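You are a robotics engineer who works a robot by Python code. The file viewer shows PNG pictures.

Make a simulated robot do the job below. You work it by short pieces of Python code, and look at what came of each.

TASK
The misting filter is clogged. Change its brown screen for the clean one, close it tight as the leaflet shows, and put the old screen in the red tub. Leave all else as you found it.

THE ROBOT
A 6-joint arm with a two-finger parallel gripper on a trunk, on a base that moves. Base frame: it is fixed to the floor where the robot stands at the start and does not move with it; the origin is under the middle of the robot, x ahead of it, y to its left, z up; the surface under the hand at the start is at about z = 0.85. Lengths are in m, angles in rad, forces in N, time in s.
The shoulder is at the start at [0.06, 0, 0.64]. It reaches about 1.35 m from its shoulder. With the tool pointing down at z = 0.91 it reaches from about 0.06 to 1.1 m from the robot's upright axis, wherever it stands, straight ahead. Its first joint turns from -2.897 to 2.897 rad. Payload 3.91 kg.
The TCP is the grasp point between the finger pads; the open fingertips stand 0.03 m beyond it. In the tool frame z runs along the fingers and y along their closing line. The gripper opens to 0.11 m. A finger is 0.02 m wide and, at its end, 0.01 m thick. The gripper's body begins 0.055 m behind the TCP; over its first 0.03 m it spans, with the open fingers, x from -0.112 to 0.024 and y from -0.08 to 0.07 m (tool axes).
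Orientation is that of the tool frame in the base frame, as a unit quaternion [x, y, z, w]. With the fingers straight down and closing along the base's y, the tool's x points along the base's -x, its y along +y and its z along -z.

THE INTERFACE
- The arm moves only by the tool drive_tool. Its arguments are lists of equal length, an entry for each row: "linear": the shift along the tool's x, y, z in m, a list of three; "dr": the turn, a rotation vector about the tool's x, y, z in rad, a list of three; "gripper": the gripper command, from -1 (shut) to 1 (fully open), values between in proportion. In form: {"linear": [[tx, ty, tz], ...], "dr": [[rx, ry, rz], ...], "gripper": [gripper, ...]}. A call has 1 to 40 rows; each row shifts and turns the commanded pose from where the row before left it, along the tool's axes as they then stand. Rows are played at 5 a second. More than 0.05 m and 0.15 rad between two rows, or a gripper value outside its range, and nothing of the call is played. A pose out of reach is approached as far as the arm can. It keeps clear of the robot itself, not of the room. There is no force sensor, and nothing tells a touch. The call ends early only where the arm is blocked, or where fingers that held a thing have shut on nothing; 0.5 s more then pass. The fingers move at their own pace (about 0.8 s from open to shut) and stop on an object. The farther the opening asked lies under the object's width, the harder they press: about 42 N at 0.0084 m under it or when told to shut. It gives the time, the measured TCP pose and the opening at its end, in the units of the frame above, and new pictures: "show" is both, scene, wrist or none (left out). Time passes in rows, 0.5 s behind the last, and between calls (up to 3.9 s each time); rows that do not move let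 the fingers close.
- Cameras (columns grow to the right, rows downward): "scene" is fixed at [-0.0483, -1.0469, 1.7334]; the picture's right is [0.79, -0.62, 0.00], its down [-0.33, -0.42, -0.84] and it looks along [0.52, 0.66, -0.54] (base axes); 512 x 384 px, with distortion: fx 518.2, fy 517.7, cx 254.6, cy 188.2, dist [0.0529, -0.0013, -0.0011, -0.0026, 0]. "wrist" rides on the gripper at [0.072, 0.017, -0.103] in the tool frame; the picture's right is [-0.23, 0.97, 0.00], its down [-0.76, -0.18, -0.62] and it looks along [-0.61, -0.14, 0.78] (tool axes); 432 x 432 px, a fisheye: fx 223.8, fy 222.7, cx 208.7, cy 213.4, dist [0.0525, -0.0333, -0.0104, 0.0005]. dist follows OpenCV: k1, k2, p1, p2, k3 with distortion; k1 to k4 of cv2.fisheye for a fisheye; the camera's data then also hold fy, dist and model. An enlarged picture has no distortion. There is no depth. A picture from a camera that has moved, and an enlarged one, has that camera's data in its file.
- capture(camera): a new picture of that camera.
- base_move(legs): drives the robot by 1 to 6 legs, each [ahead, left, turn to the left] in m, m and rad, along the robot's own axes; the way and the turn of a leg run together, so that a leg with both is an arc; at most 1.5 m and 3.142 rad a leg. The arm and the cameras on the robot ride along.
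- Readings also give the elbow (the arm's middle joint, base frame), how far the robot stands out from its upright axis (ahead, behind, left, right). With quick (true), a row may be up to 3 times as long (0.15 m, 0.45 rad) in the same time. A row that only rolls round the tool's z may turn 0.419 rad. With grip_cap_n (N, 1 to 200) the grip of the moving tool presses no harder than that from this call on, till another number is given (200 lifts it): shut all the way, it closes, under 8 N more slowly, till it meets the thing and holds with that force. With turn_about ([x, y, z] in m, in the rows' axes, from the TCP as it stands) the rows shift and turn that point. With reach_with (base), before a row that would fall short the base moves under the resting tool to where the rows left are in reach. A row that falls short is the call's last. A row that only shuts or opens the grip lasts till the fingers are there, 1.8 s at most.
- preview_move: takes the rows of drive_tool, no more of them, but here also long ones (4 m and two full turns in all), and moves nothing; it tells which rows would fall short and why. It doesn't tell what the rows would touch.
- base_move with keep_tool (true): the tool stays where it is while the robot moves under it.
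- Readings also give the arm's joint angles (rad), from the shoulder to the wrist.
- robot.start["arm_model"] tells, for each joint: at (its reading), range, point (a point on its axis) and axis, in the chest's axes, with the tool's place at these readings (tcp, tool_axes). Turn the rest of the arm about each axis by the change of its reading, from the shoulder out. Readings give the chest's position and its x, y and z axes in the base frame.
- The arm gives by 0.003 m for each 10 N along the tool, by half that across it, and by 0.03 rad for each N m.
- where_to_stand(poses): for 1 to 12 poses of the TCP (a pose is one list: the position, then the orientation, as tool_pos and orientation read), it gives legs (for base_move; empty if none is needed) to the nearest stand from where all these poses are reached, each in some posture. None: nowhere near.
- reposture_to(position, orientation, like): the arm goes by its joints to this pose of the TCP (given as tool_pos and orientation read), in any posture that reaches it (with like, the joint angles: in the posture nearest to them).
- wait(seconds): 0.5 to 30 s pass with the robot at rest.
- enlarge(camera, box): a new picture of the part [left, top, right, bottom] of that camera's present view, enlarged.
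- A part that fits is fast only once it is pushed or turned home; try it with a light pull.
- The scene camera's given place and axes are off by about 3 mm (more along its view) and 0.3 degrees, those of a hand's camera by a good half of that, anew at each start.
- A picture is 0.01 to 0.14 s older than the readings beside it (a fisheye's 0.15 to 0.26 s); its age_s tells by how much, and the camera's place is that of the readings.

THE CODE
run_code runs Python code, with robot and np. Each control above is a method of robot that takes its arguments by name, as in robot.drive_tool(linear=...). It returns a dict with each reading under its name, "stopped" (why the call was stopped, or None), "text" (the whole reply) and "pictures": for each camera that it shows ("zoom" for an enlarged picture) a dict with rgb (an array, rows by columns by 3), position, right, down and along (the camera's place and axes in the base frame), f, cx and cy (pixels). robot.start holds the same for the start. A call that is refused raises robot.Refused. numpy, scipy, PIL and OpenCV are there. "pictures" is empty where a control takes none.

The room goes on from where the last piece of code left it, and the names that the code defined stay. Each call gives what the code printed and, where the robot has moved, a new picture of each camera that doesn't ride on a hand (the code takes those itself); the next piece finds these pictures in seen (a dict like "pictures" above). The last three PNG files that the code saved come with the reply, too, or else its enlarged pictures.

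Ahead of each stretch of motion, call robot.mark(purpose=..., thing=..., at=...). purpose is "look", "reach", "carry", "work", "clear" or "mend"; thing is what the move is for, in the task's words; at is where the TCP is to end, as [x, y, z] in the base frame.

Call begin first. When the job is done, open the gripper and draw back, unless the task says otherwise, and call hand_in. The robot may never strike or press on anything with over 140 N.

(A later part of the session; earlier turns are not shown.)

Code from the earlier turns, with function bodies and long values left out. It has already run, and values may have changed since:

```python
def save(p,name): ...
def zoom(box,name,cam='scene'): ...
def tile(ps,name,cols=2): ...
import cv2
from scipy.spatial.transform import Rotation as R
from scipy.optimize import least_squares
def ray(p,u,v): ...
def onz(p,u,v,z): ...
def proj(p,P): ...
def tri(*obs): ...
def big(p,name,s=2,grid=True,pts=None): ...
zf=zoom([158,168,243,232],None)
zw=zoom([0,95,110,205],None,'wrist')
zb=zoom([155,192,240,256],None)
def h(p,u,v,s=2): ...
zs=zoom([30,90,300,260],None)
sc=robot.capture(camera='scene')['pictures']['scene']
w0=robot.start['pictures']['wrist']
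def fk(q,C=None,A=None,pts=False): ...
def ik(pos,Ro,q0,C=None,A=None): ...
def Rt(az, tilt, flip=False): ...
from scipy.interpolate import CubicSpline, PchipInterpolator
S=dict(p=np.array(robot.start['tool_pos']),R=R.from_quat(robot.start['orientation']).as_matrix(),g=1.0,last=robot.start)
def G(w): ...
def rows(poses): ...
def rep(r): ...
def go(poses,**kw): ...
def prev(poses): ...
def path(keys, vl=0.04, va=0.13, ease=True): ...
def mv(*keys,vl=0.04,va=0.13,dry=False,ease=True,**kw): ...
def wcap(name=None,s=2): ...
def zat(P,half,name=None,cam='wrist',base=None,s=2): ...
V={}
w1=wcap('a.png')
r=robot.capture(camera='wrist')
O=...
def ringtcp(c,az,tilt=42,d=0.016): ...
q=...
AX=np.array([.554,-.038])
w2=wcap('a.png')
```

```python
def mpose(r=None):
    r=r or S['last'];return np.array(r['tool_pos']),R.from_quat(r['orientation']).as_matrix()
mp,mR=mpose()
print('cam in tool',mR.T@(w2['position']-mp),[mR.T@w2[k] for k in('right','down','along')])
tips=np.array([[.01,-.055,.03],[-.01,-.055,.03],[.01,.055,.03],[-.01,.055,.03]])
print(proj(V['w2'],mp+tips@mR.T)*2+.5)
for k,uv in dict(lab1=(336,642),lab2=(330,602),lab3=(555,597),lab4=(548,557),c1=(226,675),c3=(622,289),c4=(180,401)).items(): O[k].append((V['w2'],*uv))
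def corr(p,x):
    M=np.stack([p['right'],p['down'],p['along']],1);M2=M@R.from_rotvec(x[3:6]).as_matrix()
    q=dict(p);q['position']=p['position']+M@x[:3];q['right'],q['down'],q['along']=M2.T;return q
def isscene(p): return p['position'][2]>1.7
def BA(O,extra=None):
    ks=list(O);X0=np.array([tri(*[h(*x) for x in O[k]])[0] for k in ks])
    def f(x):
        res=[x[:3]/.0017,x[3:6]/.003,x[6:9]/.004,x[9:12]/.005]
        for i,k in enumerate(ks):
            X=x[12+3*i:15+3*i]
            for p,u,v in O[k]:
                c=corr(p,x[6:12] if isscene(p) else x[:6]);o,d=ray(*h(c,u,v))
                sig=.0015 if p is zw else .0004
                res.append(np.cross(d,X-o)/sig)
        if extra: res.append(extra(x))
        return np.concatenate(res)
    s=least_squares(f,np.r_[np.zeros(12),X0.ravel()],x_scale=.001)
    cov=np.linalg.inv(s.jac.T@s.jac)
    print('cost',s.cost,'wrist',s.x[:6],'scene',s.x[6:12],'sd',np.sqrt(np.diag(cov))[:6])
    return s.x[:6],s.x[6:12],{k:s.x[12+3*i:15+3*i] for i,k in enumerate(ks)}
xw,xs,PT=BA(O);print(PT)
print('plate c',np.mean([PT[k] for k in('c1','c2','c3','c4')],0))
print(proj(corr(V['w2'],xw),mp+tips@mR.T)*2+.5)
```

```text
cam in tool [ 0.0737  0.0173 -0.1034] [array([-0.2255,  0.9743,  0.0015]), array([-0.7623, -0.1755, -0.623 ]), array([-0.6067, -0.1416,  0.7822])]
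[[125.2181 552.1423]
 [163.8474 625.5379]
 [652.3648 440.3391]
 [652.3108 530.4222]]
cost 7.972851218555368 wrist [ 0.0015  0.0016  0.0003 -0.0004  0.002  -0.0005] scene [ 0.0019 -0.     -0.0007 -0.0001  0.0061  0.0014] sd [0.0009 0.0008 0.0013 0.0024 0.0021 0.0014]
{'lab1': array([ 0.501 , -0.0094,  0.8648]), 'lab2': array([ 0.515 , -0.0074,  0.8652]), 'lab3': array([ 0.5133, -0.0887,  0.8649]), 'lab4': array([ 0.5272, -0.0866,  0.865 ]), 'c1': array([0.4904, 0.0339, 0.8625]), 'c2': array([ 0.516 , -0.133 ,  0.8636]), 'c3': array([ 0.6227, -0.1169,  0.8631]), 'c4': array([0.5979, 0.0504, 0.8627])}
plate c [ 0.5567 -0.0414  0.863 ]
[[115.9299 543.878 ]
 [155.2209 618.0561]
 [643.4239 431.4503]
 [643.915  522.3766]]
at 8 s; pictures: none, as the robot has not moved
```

```python
r=robot.capture(camera='wrist');print({k:v for k,v in r.items() if k!='pictures'},r['pictures']['wrist']['position'])
r=robot.wait(seconds=0.5);rep(r);print(r['text']);S['last']=r
w=wcap();print(w['position'],w['along'])
mp,mR=mpose()
print('cam in tool',mR.T@(w['position']-mp),[mR.T@w[k] for k in('right','down','along')])
def circ(c,z,r,n=48): 
    a=np.linspace(0,2*np.pi,n,endpoint=False);return np.stack([c[0]+r*np.cos(a),c[1]+r*np.sin(a),np.full(n,z)],1)
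V['w2b']=zat([.55,-.04,.88],105,None,base=w)
AX=np.array([.5567,-.0414])
M=np.vstack([circ(AX,.937,.028),circ(AX,.916,.029),circ(AX,1.015,.0205),circ(AX,1.023,.019)])
big(corr(V['w2b'],xw),'a.png',pts=M);big(corr(zf,xs),'b.png',pts=M);big(corr(V['w1'],xw),'c.png',pts=M)
```

```text
{'stopped': None, 'text': 'taken', 'taken': ''} [ 0.483  -0.0652  1.1211]
t 8.2 stopped None pos [ 0.4951 -0.046   0.9951] err mm [-1.91  0.01  2.19] rot err deg [ 0.27 -0.15 -0.04] w 0.1099 q [0.218, -0.499, 0.0, 2.218, 0.354, 0.75, 2.611]
time_s: 8.2
tool_pos: [0.4951, -0.046, 0.9951]
orientation: [0.931, 0.064, 0.359, -0.027]
grip_width: 0.1099
joint angles: [0.218, -0.499, 0.0, 2.218, 0.354, 0.75, 2.611]
elbow: [-0.1803, 0.0547, 1.1819]
robot x, y, heading: [0.0002, -0.0013, 0.001]
stands out: [0.53, 0.305, 0.305, 0.305]
chest position: [0.0604, -0.0003, 0.6398]
chest axes: [[1.0, 0.0, -0.0007], [0.0, 1.0, -0.0001], [0.0007, 0.0001, 1.0]]
[ 0.4828 -0.0653  1.1211] [ 0.0553  0.1517 -0.9868]
cam in tool [ 0.0737  0.0169 -0.1034] [array([-0.2255,  0.9743, -0.0026]), array([-0.7619, -0.1781, -0.6227]), array([-0.607 , -0.1383,  0.7825])]
at 8 s; pictures: scene, a.png, b.png, c.png
```

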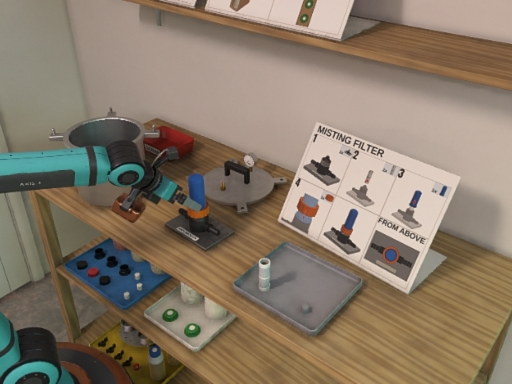

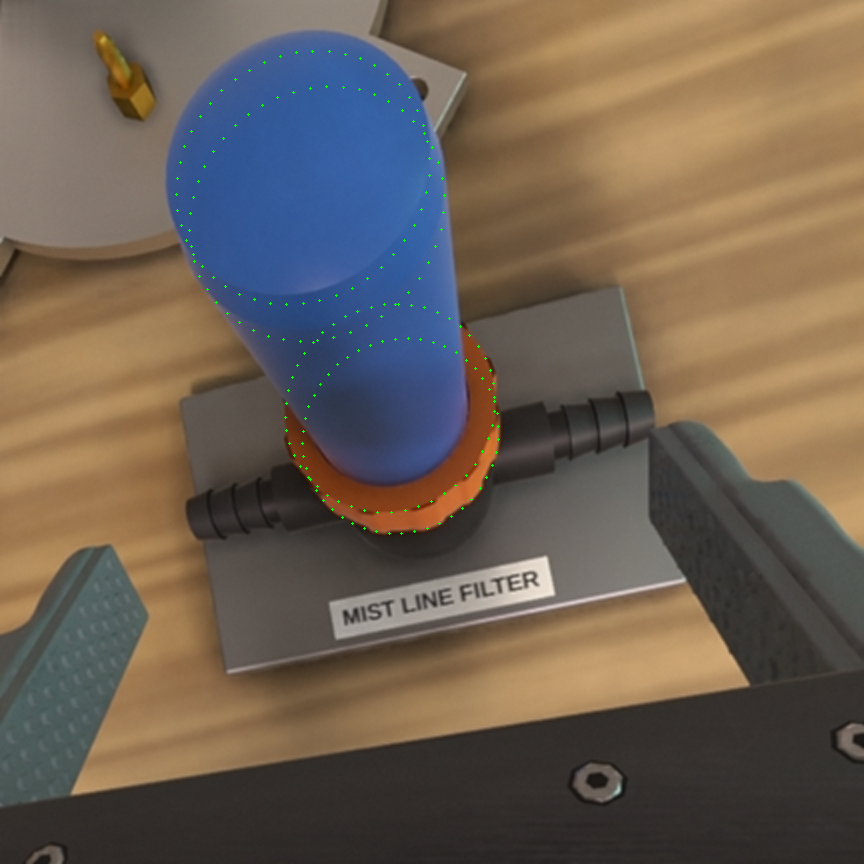

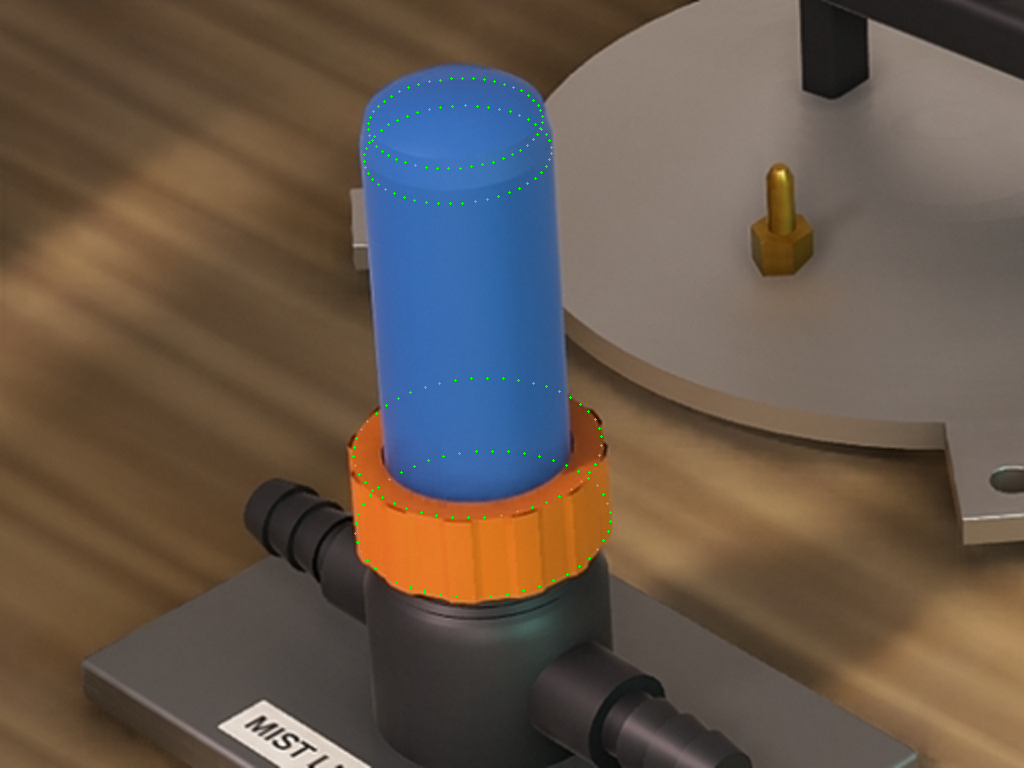

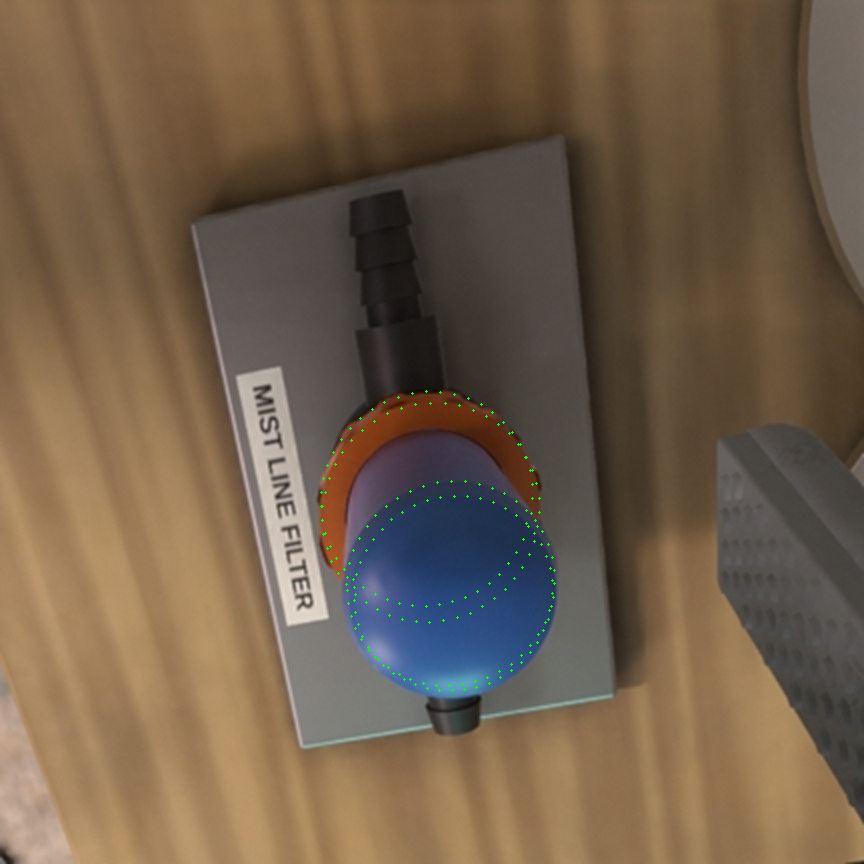

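```python
a_=np.radians(13.07);b_=np.arcsin(0.6228)
RC=np.stack([[-np.sin(a_),np.cos(a_),0],[-np.cos(b_)*np.cos(a_),-np.cos(b_)*np.sin(a_),-np.sin(b_)],[-np.sin(b_)*np.cos(a_),-np.sin(b_)*np.sin(a_),np.cos(b_)]],1)
TC=np.array([.072,.0167,-.103])
def cpose(p):
    M=np.stack([p['right'],p['down'],p['along']],1);Ro=R.from_matrix(M@RC.T).as_matrix()
    return p['position']-Ro@TC,Ro
def cerr(p=None):
    p=p or wcap();cp,cR=cpose(p)
    print('cam-tool',cp,'err mm',((cp-S['p'])*1000).round(2),'rot',np.degrees(R.from_matrix(cR@S['R'].T).as_rotvec()).round(2));return cp-S['p']
for p in (w0,w1,w2,w): print(cpose(p)[0])
cerr()
cp,cR=cpose(w)
print(proj(corr(V['w2b'],xw),cp+tips@cR.T)*2+.5)
tile([big(corr(zat(cp+cR@np.array([0,sy*.055,.02]),36),xw),None,s=2,pts=cp+np.array([[x,sy*.055,z] for x in(-.01,.01) for z in np.arange(-.03,.0301,.005)])@cR.T) for sy in(-1,1)],'a.png')
def sweep(a0,a1,z0,z1,g,c=None,step=7.5,tilt=42,d=0.016):
    c=AX if c is None else c
    n=1
    while True:
        w_=np.array([min(1,(i+1)/3,(n-i)/3) for i in range(n)])
        if w_.sum()*step>=abs(a1-a0):break
        n+=1
    out=[]
    for s in np.cumsum(w_)/w_.sum():
        az=a0+(a1-a0)*s
        out.append((ringtcp([*c,z0+(z1-z0)*s],az,tilt,d)-OFF(az),Rt(az,tilt),g))
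    return out
OFF=lambda az: np.zeros(3)
prev([(ringtcp([*AX,.927],-172),Rt(-172,42),0.5)]+sweep(-172,38,.927,.927,0.5))
```

```text
[0.5839 0.2674 1.1165]
[ 0.5299 -0.0294  1.1284]
[ 0.4963 -0.0463  0.9965]
[ 0.4961 -0.0464  0.9965]
cam-tool [ 0.4961 -0.0464  0.9965] err mm [-0.91 -0.35  3.55] rot [ 0.13 -0.15 -0.11]
[[113.5469 537.8464]
 [153.4221 613.1252]
 [646.2417 422.8319]
 [646.569  515.2967]]
every row is in reach
at 8 s; pictures: scene, a.png
```

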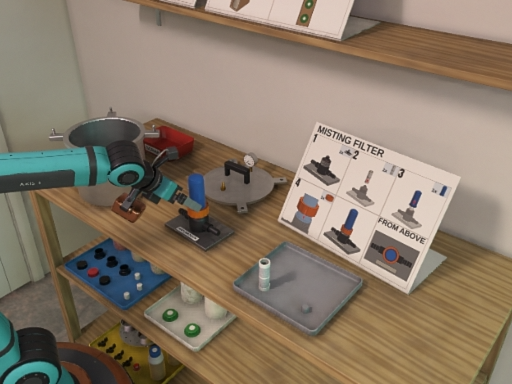

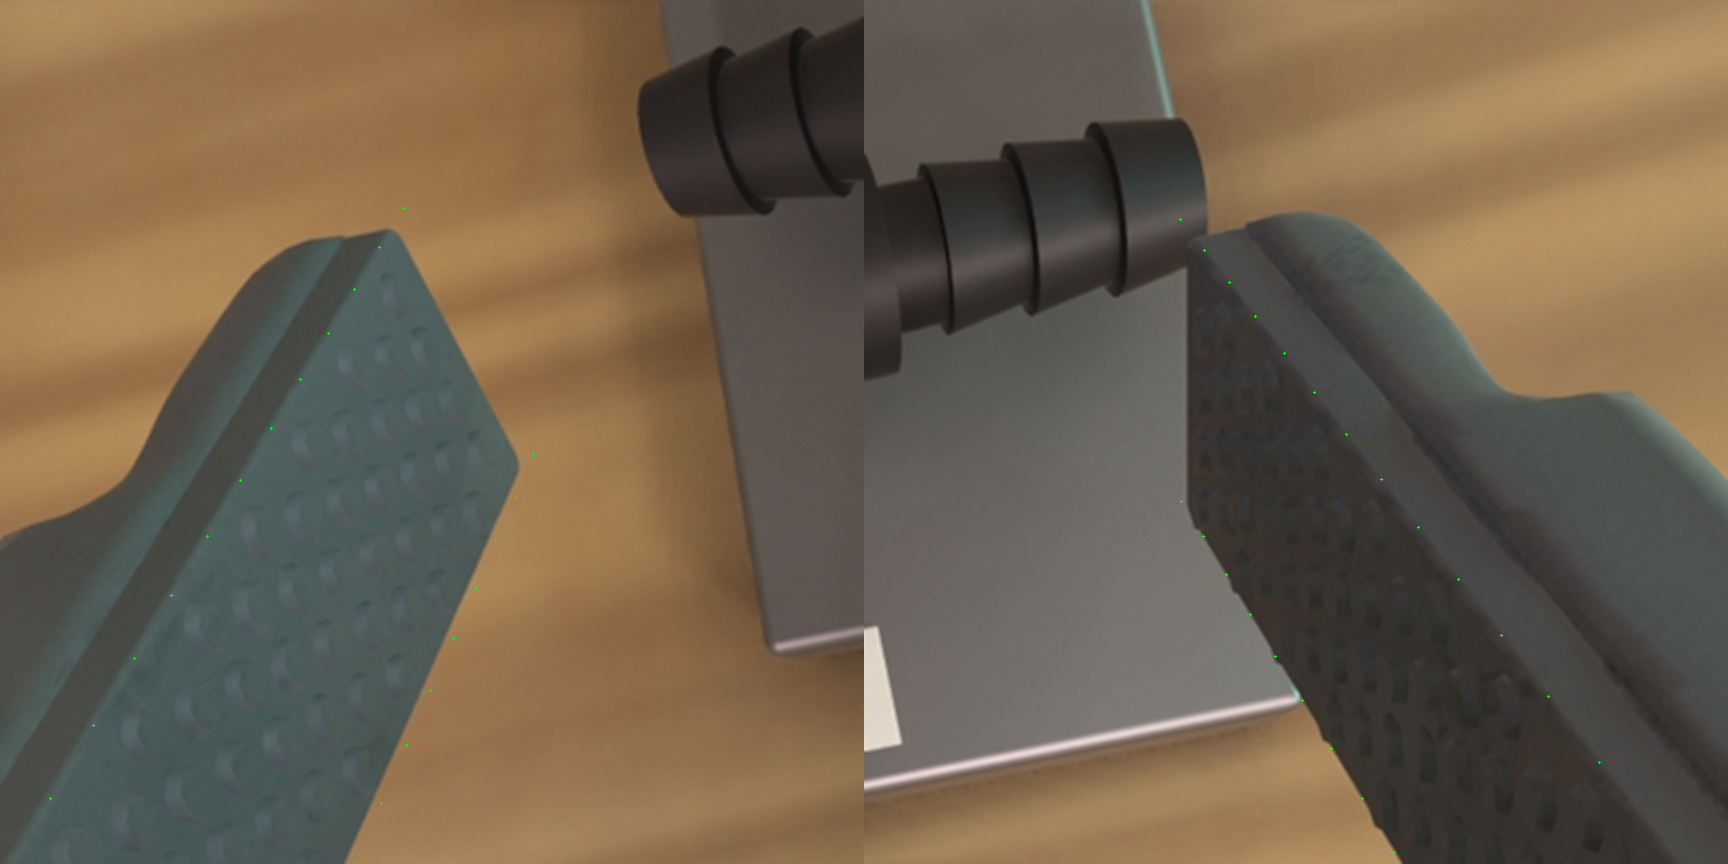

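```python
def rebase(d):
    S['p']=S['p']+np.array(d);S['k'][:3]=list(S['p'])
rebase([-.0007,-.0002,.0034])
D=0.015;ZR=.9265
def grip(g,n=1,**kw):
    r=go([(S['p'],S['R'],g)]*n,**kw);S['k'][5]=g;return r
tgt=ringtcp([*AX,ZR],-172,42,D)
robot.mark(purpose='reach',thing='orange ring nut of the misting filter',at=tgt.tolist())
mv([*tgt,-172,42,G(.078)],vl=.02)
e0=cerr()
pA=zat([*AX,.93],105);
big(corr(pA,xw),'a.png',pts=np.vstack([circ(AX,.937,.028)]))
if np.linalg.norm(e0)<.002:
    grip(-1);cerr()
    pB=zat([*AX,.93],105);big(corr(pB,xw),'b.png',pts=np.vstack([circ(AX,.937,.028)]))
big(zoom([125,155,245,245],None),'c.png')
```

```text
t 9.9 stopped None pos [ 0.5456 -0.0424  0.9377] err mm [-1.16  0.4   0.05] rot err deg [ 0.2  -0.05 -0.18] w 0.0778 q [0.176, -0.389, 0.0, 2.258, 0.38, 0.599, 2.587]
cam-tool [ 0.5465 -0.0427  0.9385] err mm [-0.25  0.05  0.83] rot [ 0.23 -0.11 -0.1 ]
t 10.9 stopped None pos [ 0.5459 -0.0425  0.9373] err mm [-0.86  0.3  -0.35] rot err deg [0.22 0.06 0.07] w 0.0576 q [0.178, -0.389, 0.0, 2.257, 0.382, 0.599, 2.585]
cam-tool [ 0.5469 -0.0427  0.9382] err mm [0.11 0.05 0.53] rot [ 0.27 -0.05 -0.07]
at 11 s; pictures: scene, a.png, b.png, c.png
```

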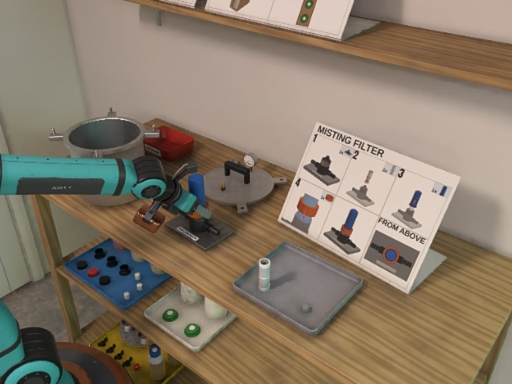

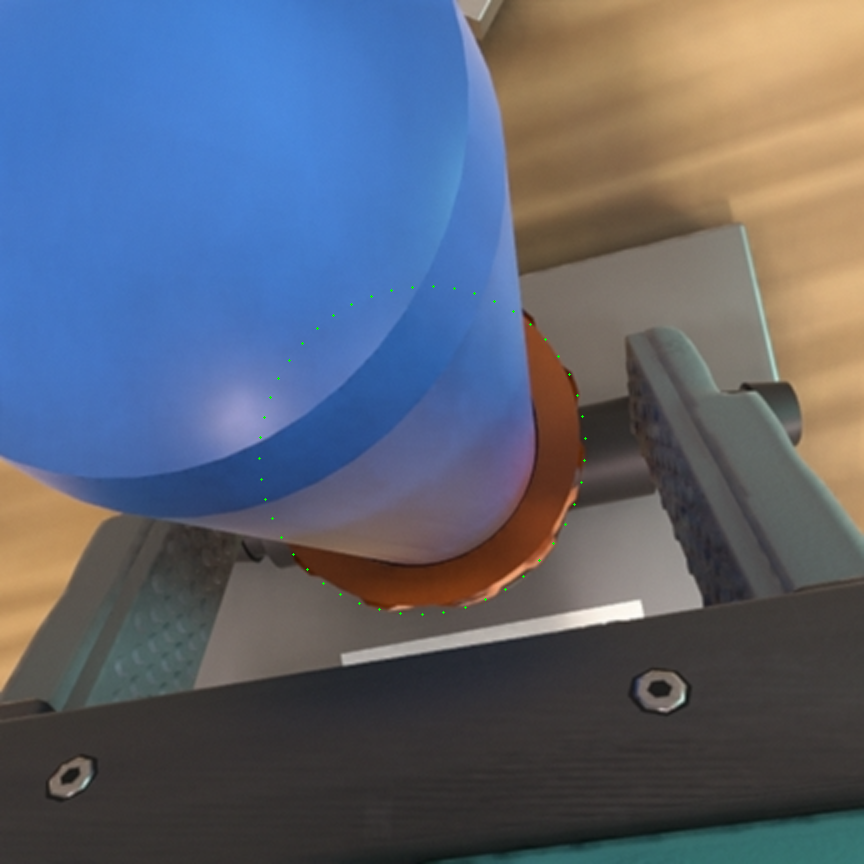

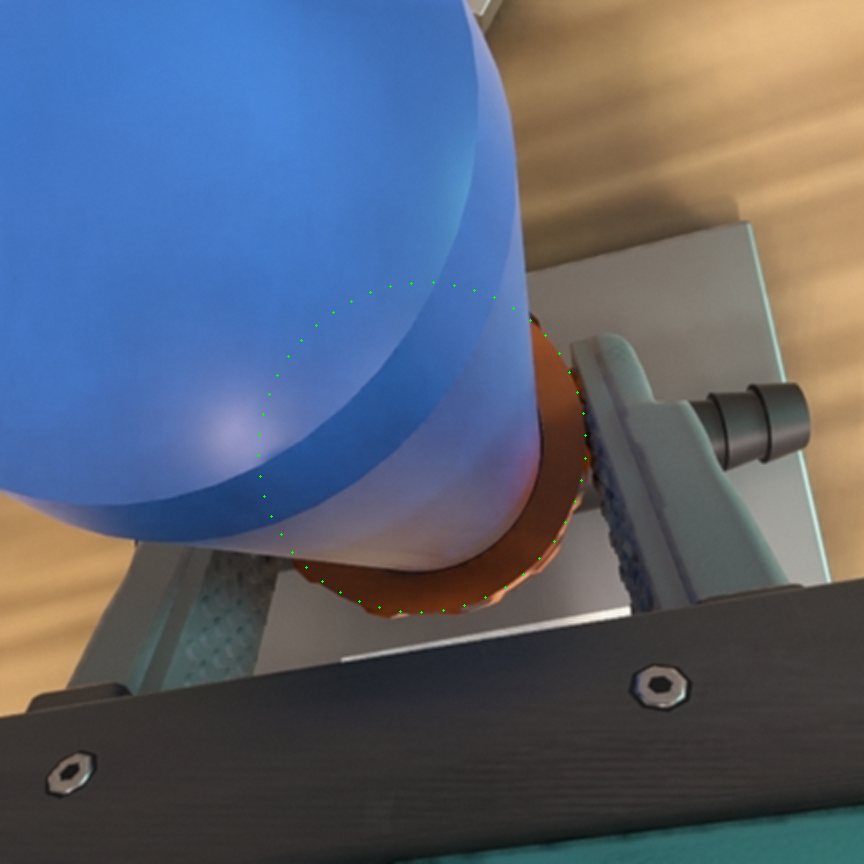

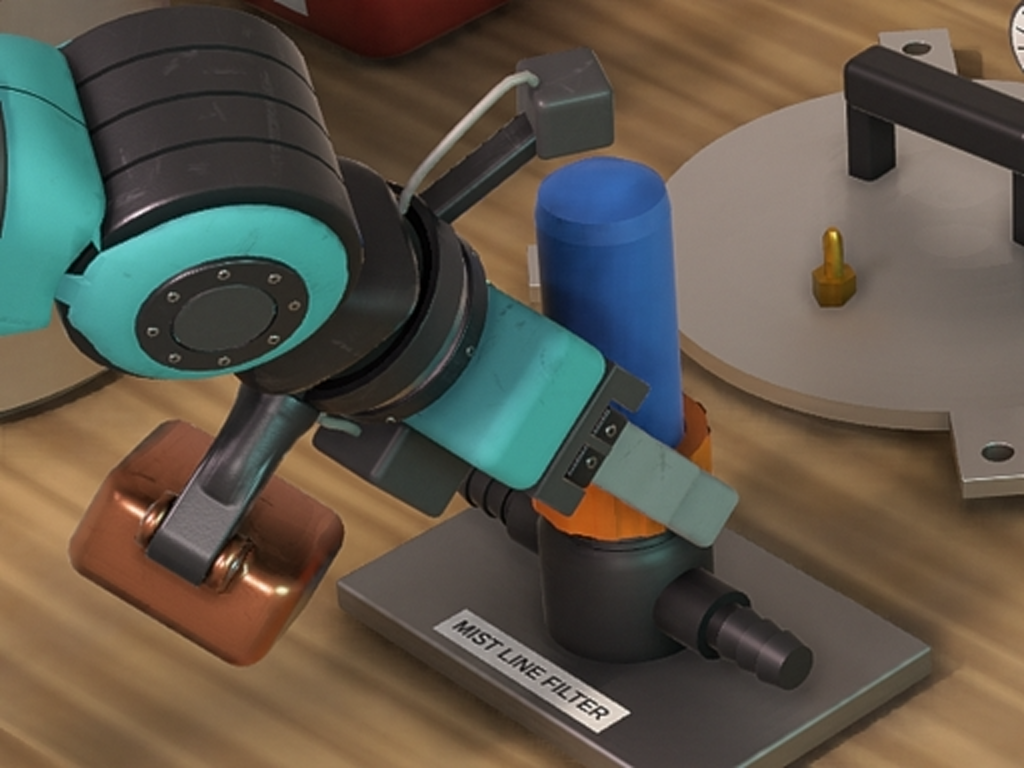

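```python
def turn(a1,z1,g=None,step=7.5,c=None,**kw):
    a0=S['k'][3];g=S['g'] if g is None else g
    c0=S['p']+D*S['R'][:,2]
    ps=sweep(a0,a1,c0[2],z1,g,c=c0[:2],step=step,d=D)
    if c is not None:
        dd=np.r_[np.array(c)-c0[:2],0];ps=[(p+dd*(i+1)/len(ps),r_,g_) for i,(p,r_,g_) in enumerate(ps)]
    r=go(ps,**kw);S['k']=[*S['p'],a1,42,g];return r
PL=np.array([PT[k] for k in PT])
def look(n1='a.png',n2='b.png',zr=.937):
    cerr()
    pB=zat([*AX,.93],105);big(corr(pB,xw),n1,pts=np.vstack([circ(AX,zr,.028),PL]))
    pS=zoom([155,192,240,256],None);big(corr(pS,xs),n2,pts=np.vstack([circ(AX,.916,.029),circ(AX,.937,.028),PL]));return pB,pS
robot.mark(purpose='work',thing='orange ring nut: unscrew',at=ringtcp([*AX,ZR],38,42,D).tolist())
turn(-127,ZR+.0003,step=5)
_=look()
```

```text
t 13.6 stopped None pos [ 0.5501 -0.0499  0.9366] err mm [-0.56 -0.48 -1.35] rot err deg [0.26 0.19 0.19] w 0.0576 q [0.375, -0.239, 0.0, 2.147, 0.789, 1.147, 1.534]
cam-tool [ 0.5504 -0.0481  0.9386] err mm [-0.25  1.29  0.69] rot [0.1  0.24 0.03]
at 14 s; pictures: scene, a.png, b.png
```

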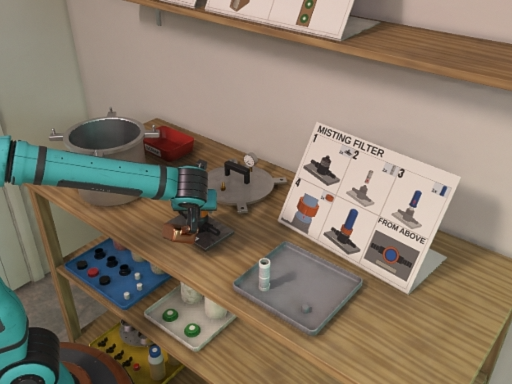

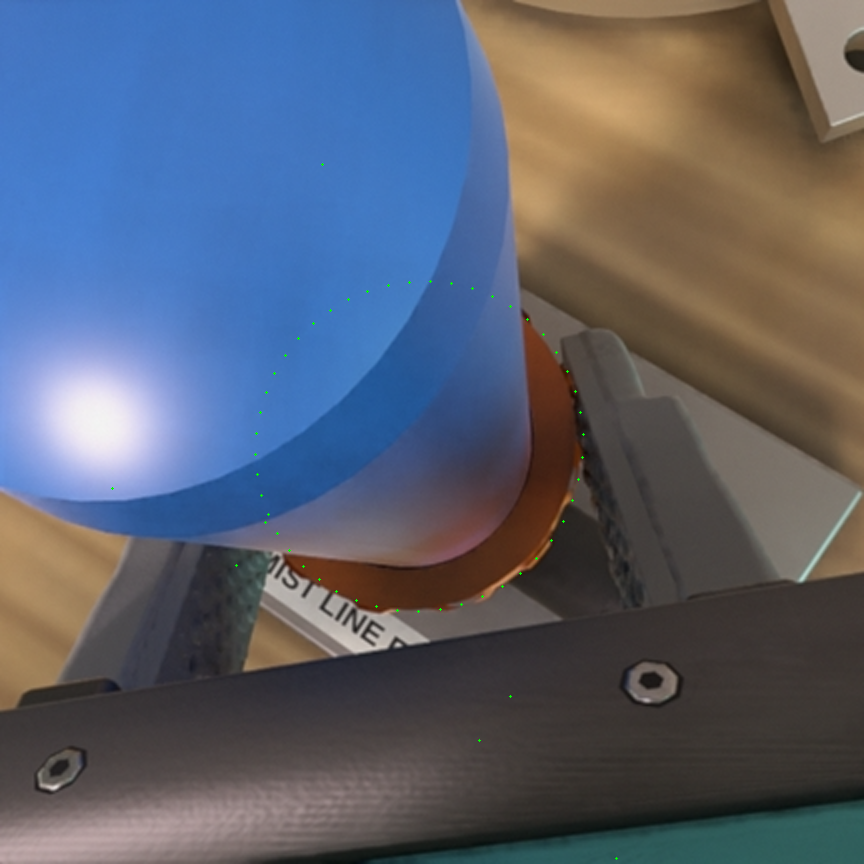

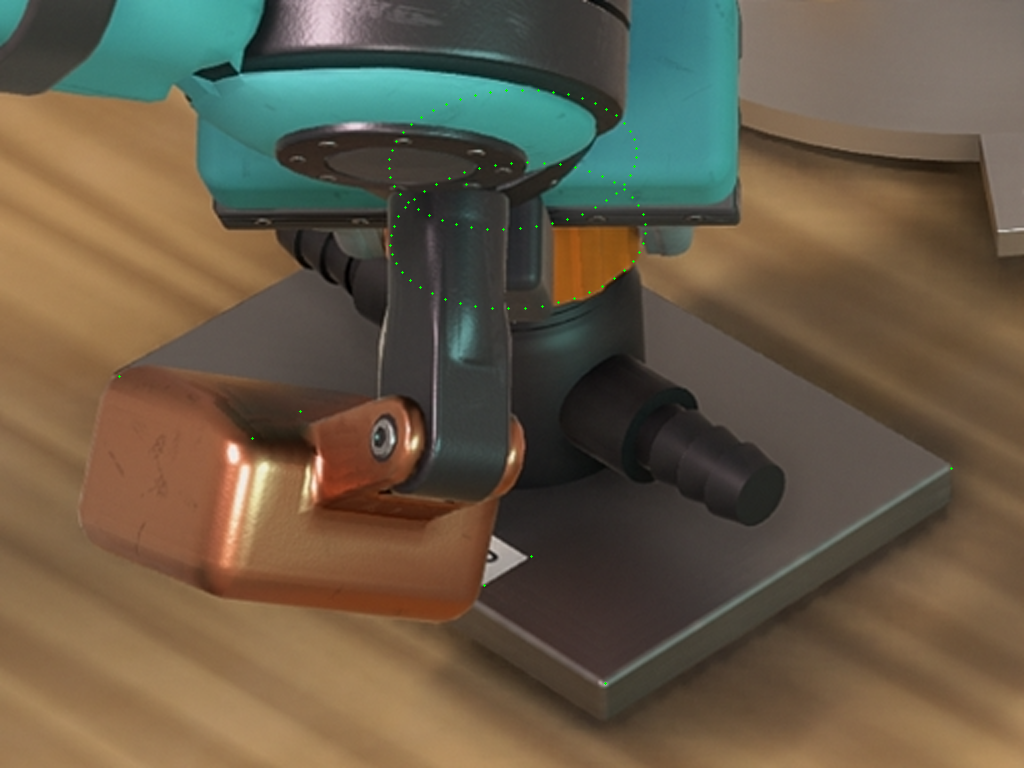

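```python
W1=corr(w1,xw);W2=corr(w2,xw);ZS=corr(zs,xs);SC=corr(sc,xs)
for n,o in dict(valve=[(corr(zf,xs),779,165),(corr(V['w2'],xw),100,35)],handle=[(ZS,824,365),(W1,753,232)],gauge=[(ZS,828,328),(W1,790,178)],
  leafcorner=[(SC,556,441),(W2,560,84)]).items():
    X,e=tri(*[h(*x) for x in o]);d_=X[:2]-AX;print(n,X,e,'r',np.linalg.norm(d_),'az',np.degrees(np.arctan2(d_[1],d_[0])))
print(onz(*h(SC,528,577),.853))
```

```text
valve [0.7102 0.0584 0.9042] [0.00040618192833682346, 0.00040618192833695167] r 0.1831067368203807 az 33.04448479317353
handle [0.787  0.0351 0.9274] [0.0013792637657782654, 0.0013792637657784748] r 0.24263832087894077 az 18.380200732558485
gauge [0.8368 0.0923 0.9197] [0.00010502311047685275, 0.00010502311047687267] r 0.31037135888662964 az 25.511763910493
leafcorner [ 0.7568 -0.1448  0.8543] [0.0008910153179151047, 0.0008910153179152408] r 0.22522947549801406 az -27.31838145322624
[ 0.5503 -0.3344  0.853 ]
at 14 s; pictures: none, as the robot has not moved
```

```python
turn(38,ZR+.0018)
_=look()
big(zoom([130,120,290,260],None),'c.png')
```

```text
t 18.9 stopped None pos [ 0.5631 -0.0363  0.9381] err mm [-1.51 -1.08 -1.35] rot err deg [-0.11  0.01  0.18] w 0.0576 q [-0.08, 0.054, 0.0, 1.852, -0.398, 1.854, -0.571]
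cam-tool [ 0.5644 -0.0345  0.9405] err mm [-0.24  0.75  1.09] rot [-0.15 -0.14  0.08]
at 19 s; pictures: scene, a.png, b.png, c.png
```

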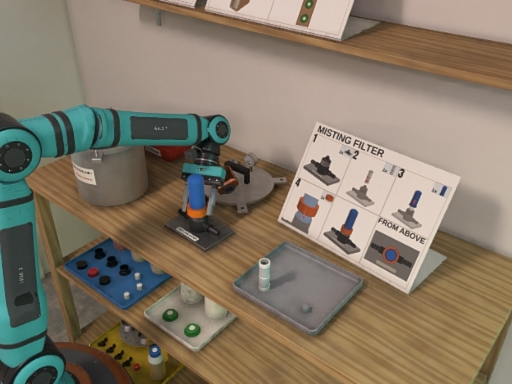

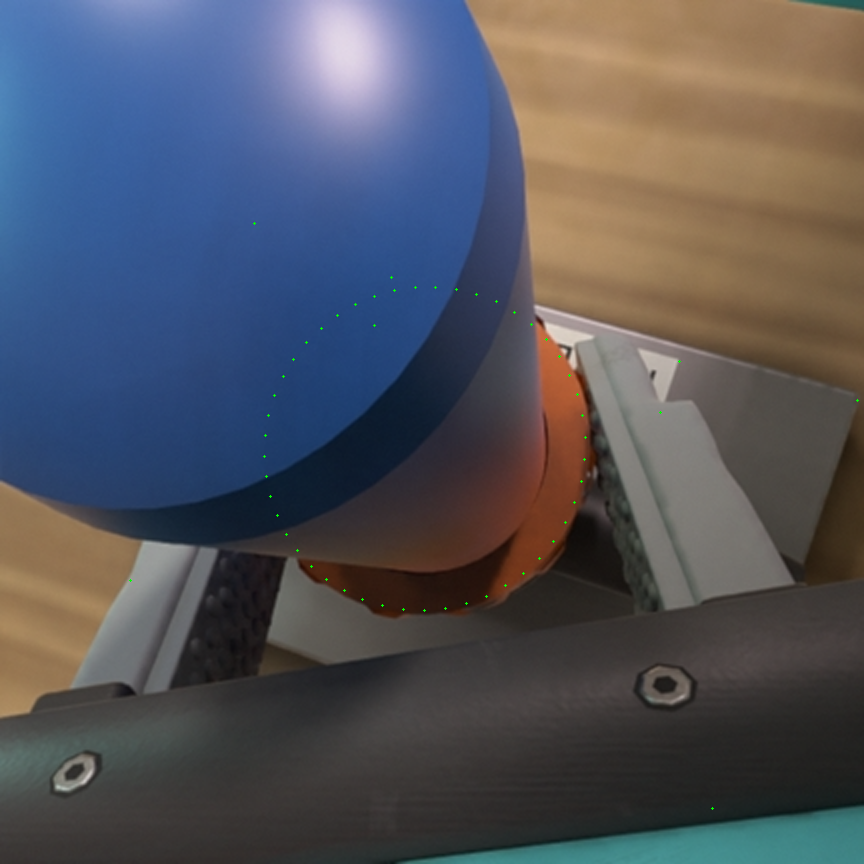

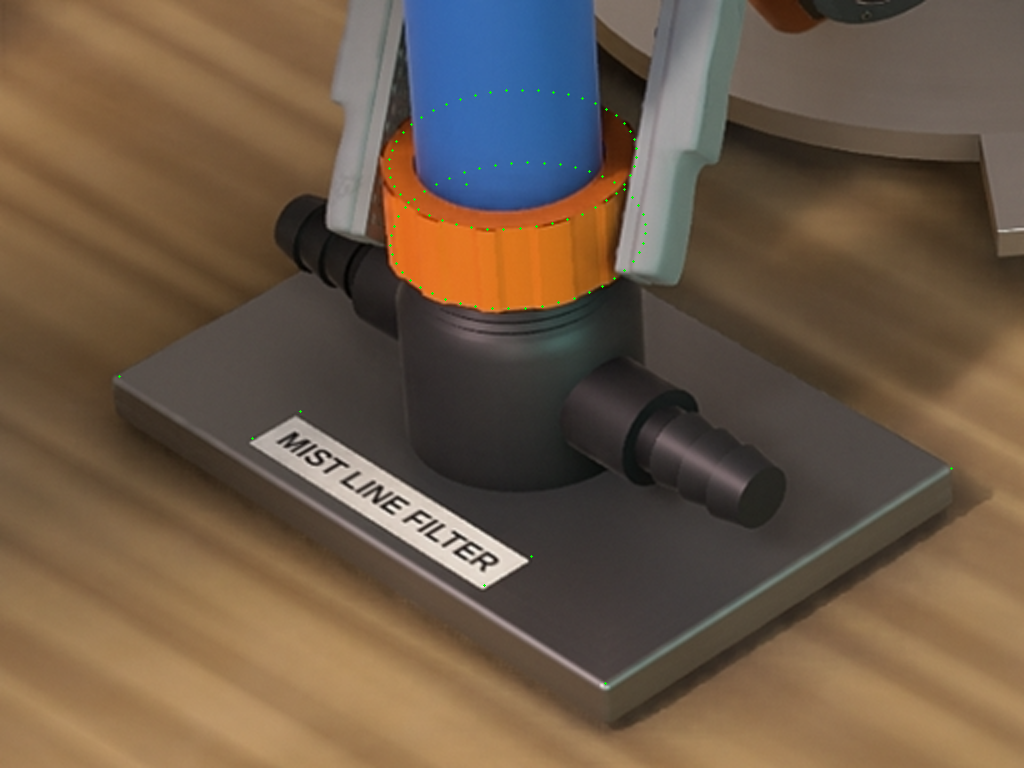

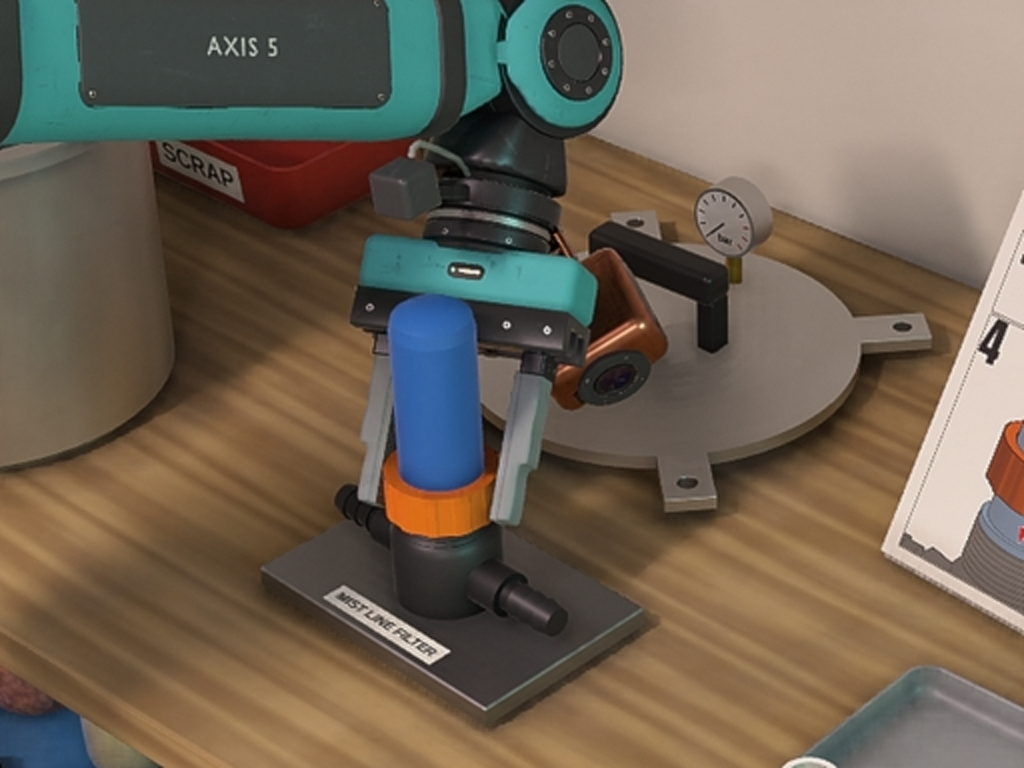

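```python
def labelpose(p,z=.8648,c0=None):
    # rectify to the plate's plane, 0.1 mm per px
    c0=LC0 if c0 is None else c0
    gx,gy=np.meshgrid(np.arange(-200,200)*.000125+c0[0],np.arange(-440,440)*.000125+c0[1])
    uv=proj(p,np.stack([gx.ravel(),gy.ravel(),np.full(gx.size,z)],1)).astype(np.float32).reshape(*gx.shape,2)
    im=cv2.remap(p['rgb'],uv[...,0],uv[...,1],cv2.INTER_LINEAR);g=im.min(2)
    m=(g>(np.percentile(g,95)+np.percentile(g,50))/2).astype(np.uint8)
    cs,_=cv2.findContours(m,cv2.RETR_EXTERNAL,cv2.CHAIN_APPROX_NONE);c=max(cs,key=cv2.contourArea)
    f=np.zeros_like(m);cv2.fillPoly(f,[cv2.convexHull(c)],1);ys,xs_=np.nonzero(f)
    P=np.stack([gx[ys,xs_],gy[ys,xs_]],1);c=P.mean(0);ev,U=np.linalg.eigh(np.cov(P.T));u=U[:,1]*np.sign(U[1,1])
    return c,np.arctan2(u[1],u[0]),np.sqrt(ev*12)
LC0=np.mean([PT['lab%d'%i][:2] for i in(1,2,3,4)],0);AX0=AX.copy()
L0=labelpose(corr(zb,xs));print(L0,LC0,labelpose(corr(V['w2b'],xw)),labelpose(corr(V['w1'],xw)))
def axis_from(p):
    c,a,sz=labelpose(p);da=a-L0[1];Rz=np.array([[np.cos(da),-np.sin(da)],[np.sin(da),np.cos(da)]])
    return c+Rz@(AX0-L0[0]),np.degrees(da),sz
def ringz(p,ax,angs=np.arange(-25,25.1,1),z0=.916):
    o=p['position'];a0=np.arctan2(o[1]-ax[1],o[0]-ax[0]);zs_=np.arange(z0-.006,z0+.03,.0001);out=[]
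    for a in a0+np.radians(angs):
        uv=proj(p,np.stack([np.full(len(zs_),ax[0]+.0285*np.cos(a)),np.full(len(zs_),ax[1]+.0285*np.sin(a)),zs_],1)).astype(np.float32)
        c=cv2.remap(p['rgb'].astype(np.float32),uv[None,:,0],uv[None,:,1],cv2.INTER_LINEAR)[0]
        s=c[:,0]-c[:,2];out.append(zs_[np.argmax(s>0.5*np.percentile(s,85))])
    return float(np.mean(out))
def meas(name=None,**kw):
    p=corr(zoom([155,192,240,256],None),xs);ax,da,sz=axis_from(p);z=ringz(p,ax,**kw)
    print('axis',ax,'turn %.2f'%da,'label',sz,'ring bottom %.4f rise %.2f mm'%(z,(z-RZ0)*1000))
    if name:big(p,name)
    return ax,z-RZ0
RZ0=ringz(corr(zb,xs),AX0);print(RZ0)
meas()
def shift(d,n=2,g=None,**kw):
    g=S['g'] if g is None else g;p0=S['p'].copy()
    r=go([(p0+np.array(d)*(i+1)/n,S['R'],g) for i in range(n)],**kw);S['k'][:3]=list(S['p']);S['k'][5]=g;return r
robot.mark(purpose='work',thing='orange ring nut: light pull to see if it is free',at=(S['p']+[0,0,.002]).tolist())
shift([0,0,.002]);cerr();meas('a.png')
```

```text
(array([ 0.514 , -0.0477]), np.float64(1.723682990367824), array([0.0144, 0.0805])) [ 0.5141 -0.048 ] (array([ 0.5147, -0.0486]), np.float64(1.7234041824340929), array([0.0147, 0.0805])) (array([ 0.5138, -0.0486]), np.float64(1.722417069673593), array([0.0147, 0.0806]))
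0.9141941176470584
axis [ 0.5554 -0.0424] turn 0.38 label [0.0144 0.0803] ring bottom 0.9161 rise 1.88 mm
t 19.4 stopped None pos [ 0.5631 -0.0363  0.9381] err mm [-1.51 -1.08 -3.35] rot err deg [-0.11  0.01  0.18] w 0.0576 q [-0.08, 0.054, 0.0, 1.852, -0.398, 1.854, -0.572]
cam-tool [ 0.5643 -0.0345  0.9405] err mm [-0.3   0.75 -0.92] rot [-0.14 -0.14  0.15]
axis [ 0.5554 -0.0424] turn 0.39 label [0.0144 0.0803] ring bottom 0.9161 rise 1.88 mm
at 19 s; pictures: scene, a.png
```

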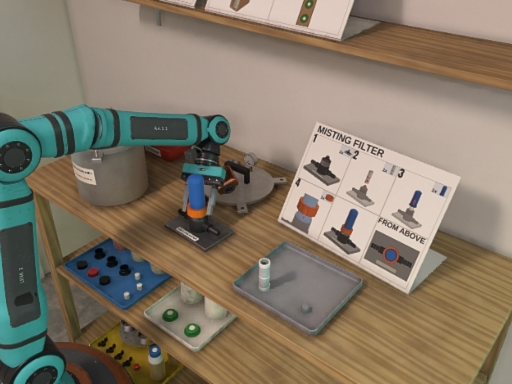

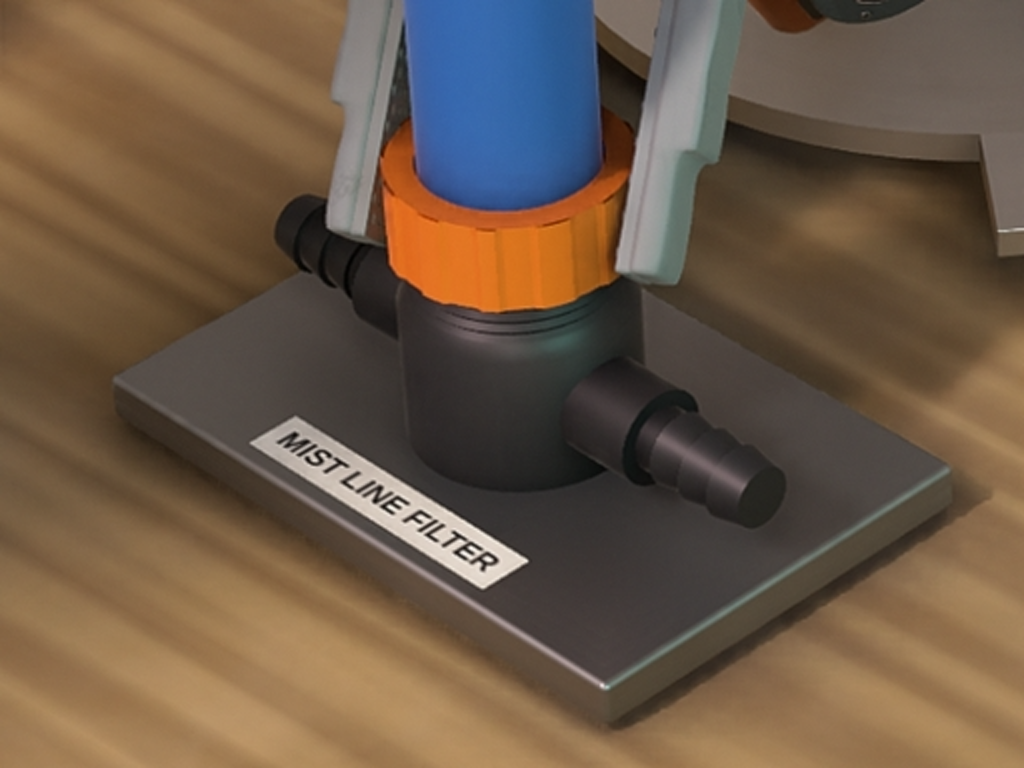

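```python
cerr();ax,rise=meas()
if rise<.0026:
    AX=ax
    robot.mark(purpose='work',thing='orange ring nut: swing back for the next unscrewing stroke',at=ringtcp([*AX,ZR+rise],-172,42,D).tolist())
    shift([0,0,-.002],n=3,g=G(.078));cerr()
    turn(-172,ZR+rise-.0005,step=8.3,c=AX);cerr();meas()
    grip(-1);cerr();meas()
    robot.mark(purpose='work',thing='orange ring nut: unscrew',at=ringtcp([*AX,ZR+rise+.003],38,42,D).tolist())
    turn(38,ZR+rise-.0005+.0019+.0015)
    _=look();meas()
```

```text
cam-tool [ 0.5643 -0.0345  0.9405] err mm [-0.3   0.75 -0.92] rot [-0.14 -0.14  0.15]
axis [ 0.5554 -0.0424] turn 0.39 label [0.0144 0.0803] ring bottom 0.9161 rise 1.87 mm
t 20.7 stopped None pos [ 0.5636 -0.0362  0.9385] err mm [-1.01 -0.98 -0.95] rot err deg [-0.14 -0.11  0.33] w 0.0778 q [-0.082, 0.054, 0.0, 1.852, -0.398, 1.855, -0.572]
cam-tool [ 0.5648 -0.0344  0.9408] err mm [0.18 0.83 1.39] rot [-0.15 -0.09  0.16]
t 26.8 stopped None pos [ 0.5455 -0.0448  0.9395] err mm [-0.   -1.01  0.48] rot err deg [0.11 0.05 0.03] w 0.0778 q [0.182, -0.391, 0.0, 2.255, 0.384, 0.606, 2.58]
cam-tool [ 0.5471 -0.0449  0.9385] err mm [ 1.63 -1.13 -0.47] rot [ 0.23  0.06 -0.06]
axis [ 0.5554 -0.0424] turn 0.38 label [0.0145 0.0807] ring bottom 0.9159 rise 1.71 mm
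t 27.9 stopped None pos [ 0.5453 -0.0441  0.9384] err mm [-0.2  -0.31 -0.62] rot err deg [-0.1   0.03 -0.05] w 0.0566 q [0.182, -0.393, 0.0, 2.257, 0.382, 0.602, 2.58]
cam-tool [ 0.5445 -0.0432  0.9405] err mm [-1.04  0.59  1.49] rot [ 0.05 -0.06  0.02]
axis [ 0.5555 -0.043 ] turn 0.39 label [0.0145 0.0807] ring bottom 0.9160 rise 1.76 mm
t 34.4 stopped None pos [ 0.5613 -0.0364  0.9397] err mm [-2.05 -0.18 -2.72] rot err deg [-0.12  0.19 -0.36] w 0.0566 q [-0.079, 0.052, 0.0, 1.852, -0.396, 1.861, -0.572]
cam-tool [ 0.561  -0.0347  0.9409] err mm [-2.32  1.48 -1.48] rot [-0.14  0.11 -0.18]
axis [ 0.5533 -0.043 ] turn 1.01 label [0.0144 0.0804] ring bottom 0.9179 rise 3.67 mm
at 34 s; pictures: scene, a.png, b.png
```

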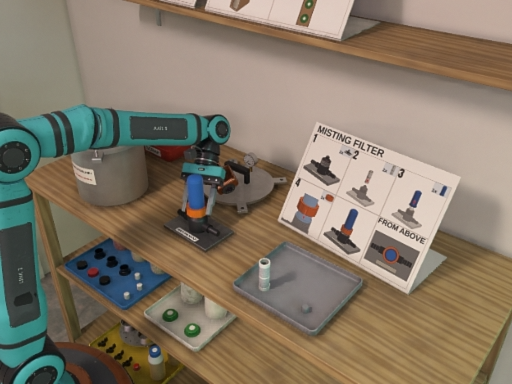

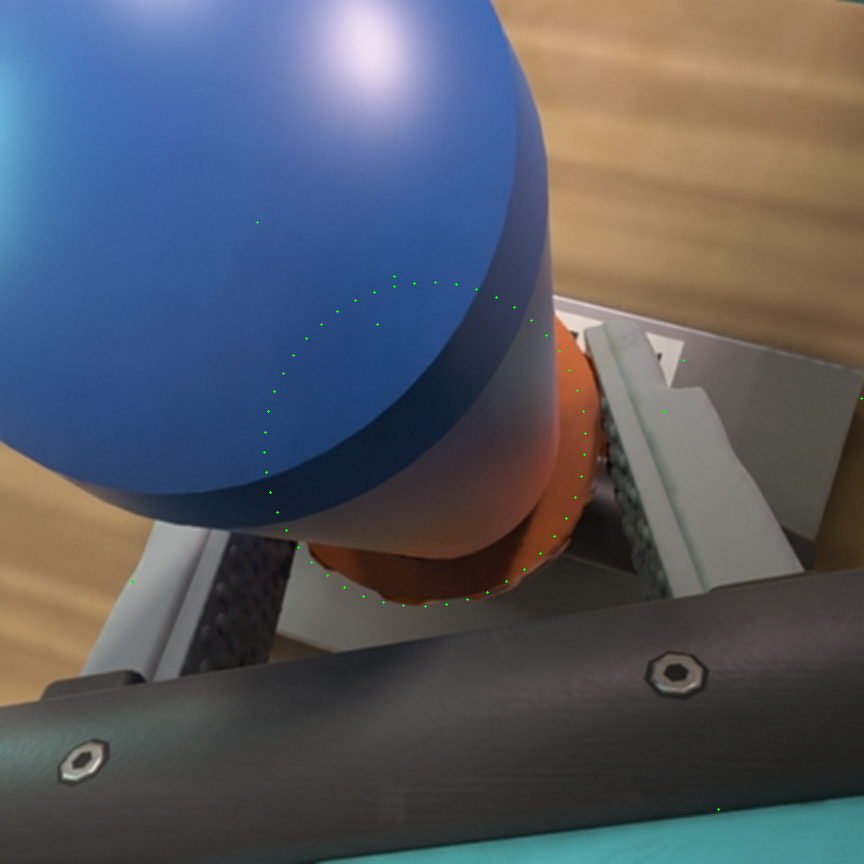

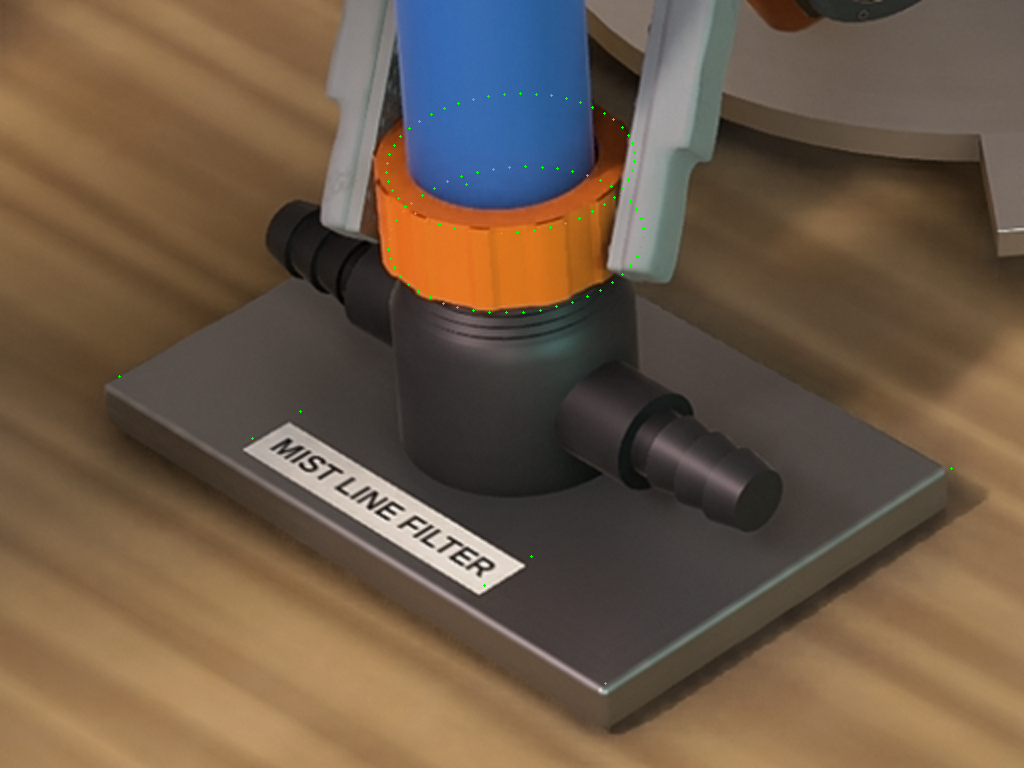

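```python
rebase([-.0009,0,0])
def stroke_off(pull=.002):
    global AX
    AX,rise=meas()
    robot.mark(purpose='work',thing='orange ring nut: swing back for the next unscrewing stroke',at=ringtcp([*AX,ZR+rise],-172,42,D).tolist())
    c=S['p']+D*S['R'][:,2]
    shift(np.r_[AX,ZR+rise-.0005]-c,n=2,g=G(.078))
    turn(-172,ZR+rise-.0005,step=8.3,c=AX);cerr()
    grip(-1);cerr();meas()
    robot.mark(purpose='work',thing='orange ring nut: unscrew',at=ringtcp([*AX,ZR+rise+.003],38,42,D).tolist())
    turn(38,ZR+rise-.0005+.0018+pull)
    _=look();return meas()
stroke_off()
```

```text
axis [ 0.5533 -0.043 ] turn 1.02 label [0.0144 0.0804] ring bottom 0.9179 rise 3.66 mm
t 35.0 stopped None pos [ 0.5628 -0.0373  0.9371] err mm [ 1.62 -0.45 -3.71] rot err deg [-0.22  0.13  0.34] w 0.0782 q [-0.079, 0.051, 0.0, 1.857, -0.401, 1.854, -0.578]
t 41.2 stopped None pos [ 0.5436 -0.0444  0.9372] err mm [ 0.27  0.03 -3.61] rot err deg [ 0.27 -0.05  0.58] w 0.0782 q [0.187, -0.393, 0.0, 2.257, 0.401, 0.609, 2.555]
cam-tool [ 0.5442 -0.0443  0.9382] err mm [ 0.82  0.14 -2.66] rot [0.24 0.02 0.46]
t 42.2 stopped None pos [ 0.5435 -0.0439  0.9371] err mm [ 0.17  0.53 -3.71] rot err deg [ 0.25 -0.05  0.32] w 0.0574 q [0.185, -0.393, 0.0, 2.258, 0.396, 0.607, 2.562]
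cam-tool [ 0.5443 -0.044   0.9391] err mm [ 0.94  0.44 -1.69] rot [0.21 0.11 0.34]
axis [ 0.5533 -0.0431] turn 0.99 label [0.0146 0.0808] ring bottom 0.9176 rise 3.43 mm
t 48.7 stopped None pos [ 0.5601 -0.0379  0.9404] err mm [-1.08 -1.05 -4.21] rot err deg [-0.21 -0.02  0.22] w 0.0574 q [-0.079, 0.047, 0.0, 1.857, -0.398, 1.854, -0.576]
cam-tool [ 0.5604 -0.037   0.9413] err mm [-0.8  -0.17 -3.31] rot [-0.08 -0.15  0.07]
axis [ 0.5527 -0.0442] turn 2.21 label [0.0144 0.0804] ring bottom 0.9195 rise 5.34 mm
at 49 s; pictures: scene, a.png, b.png
```

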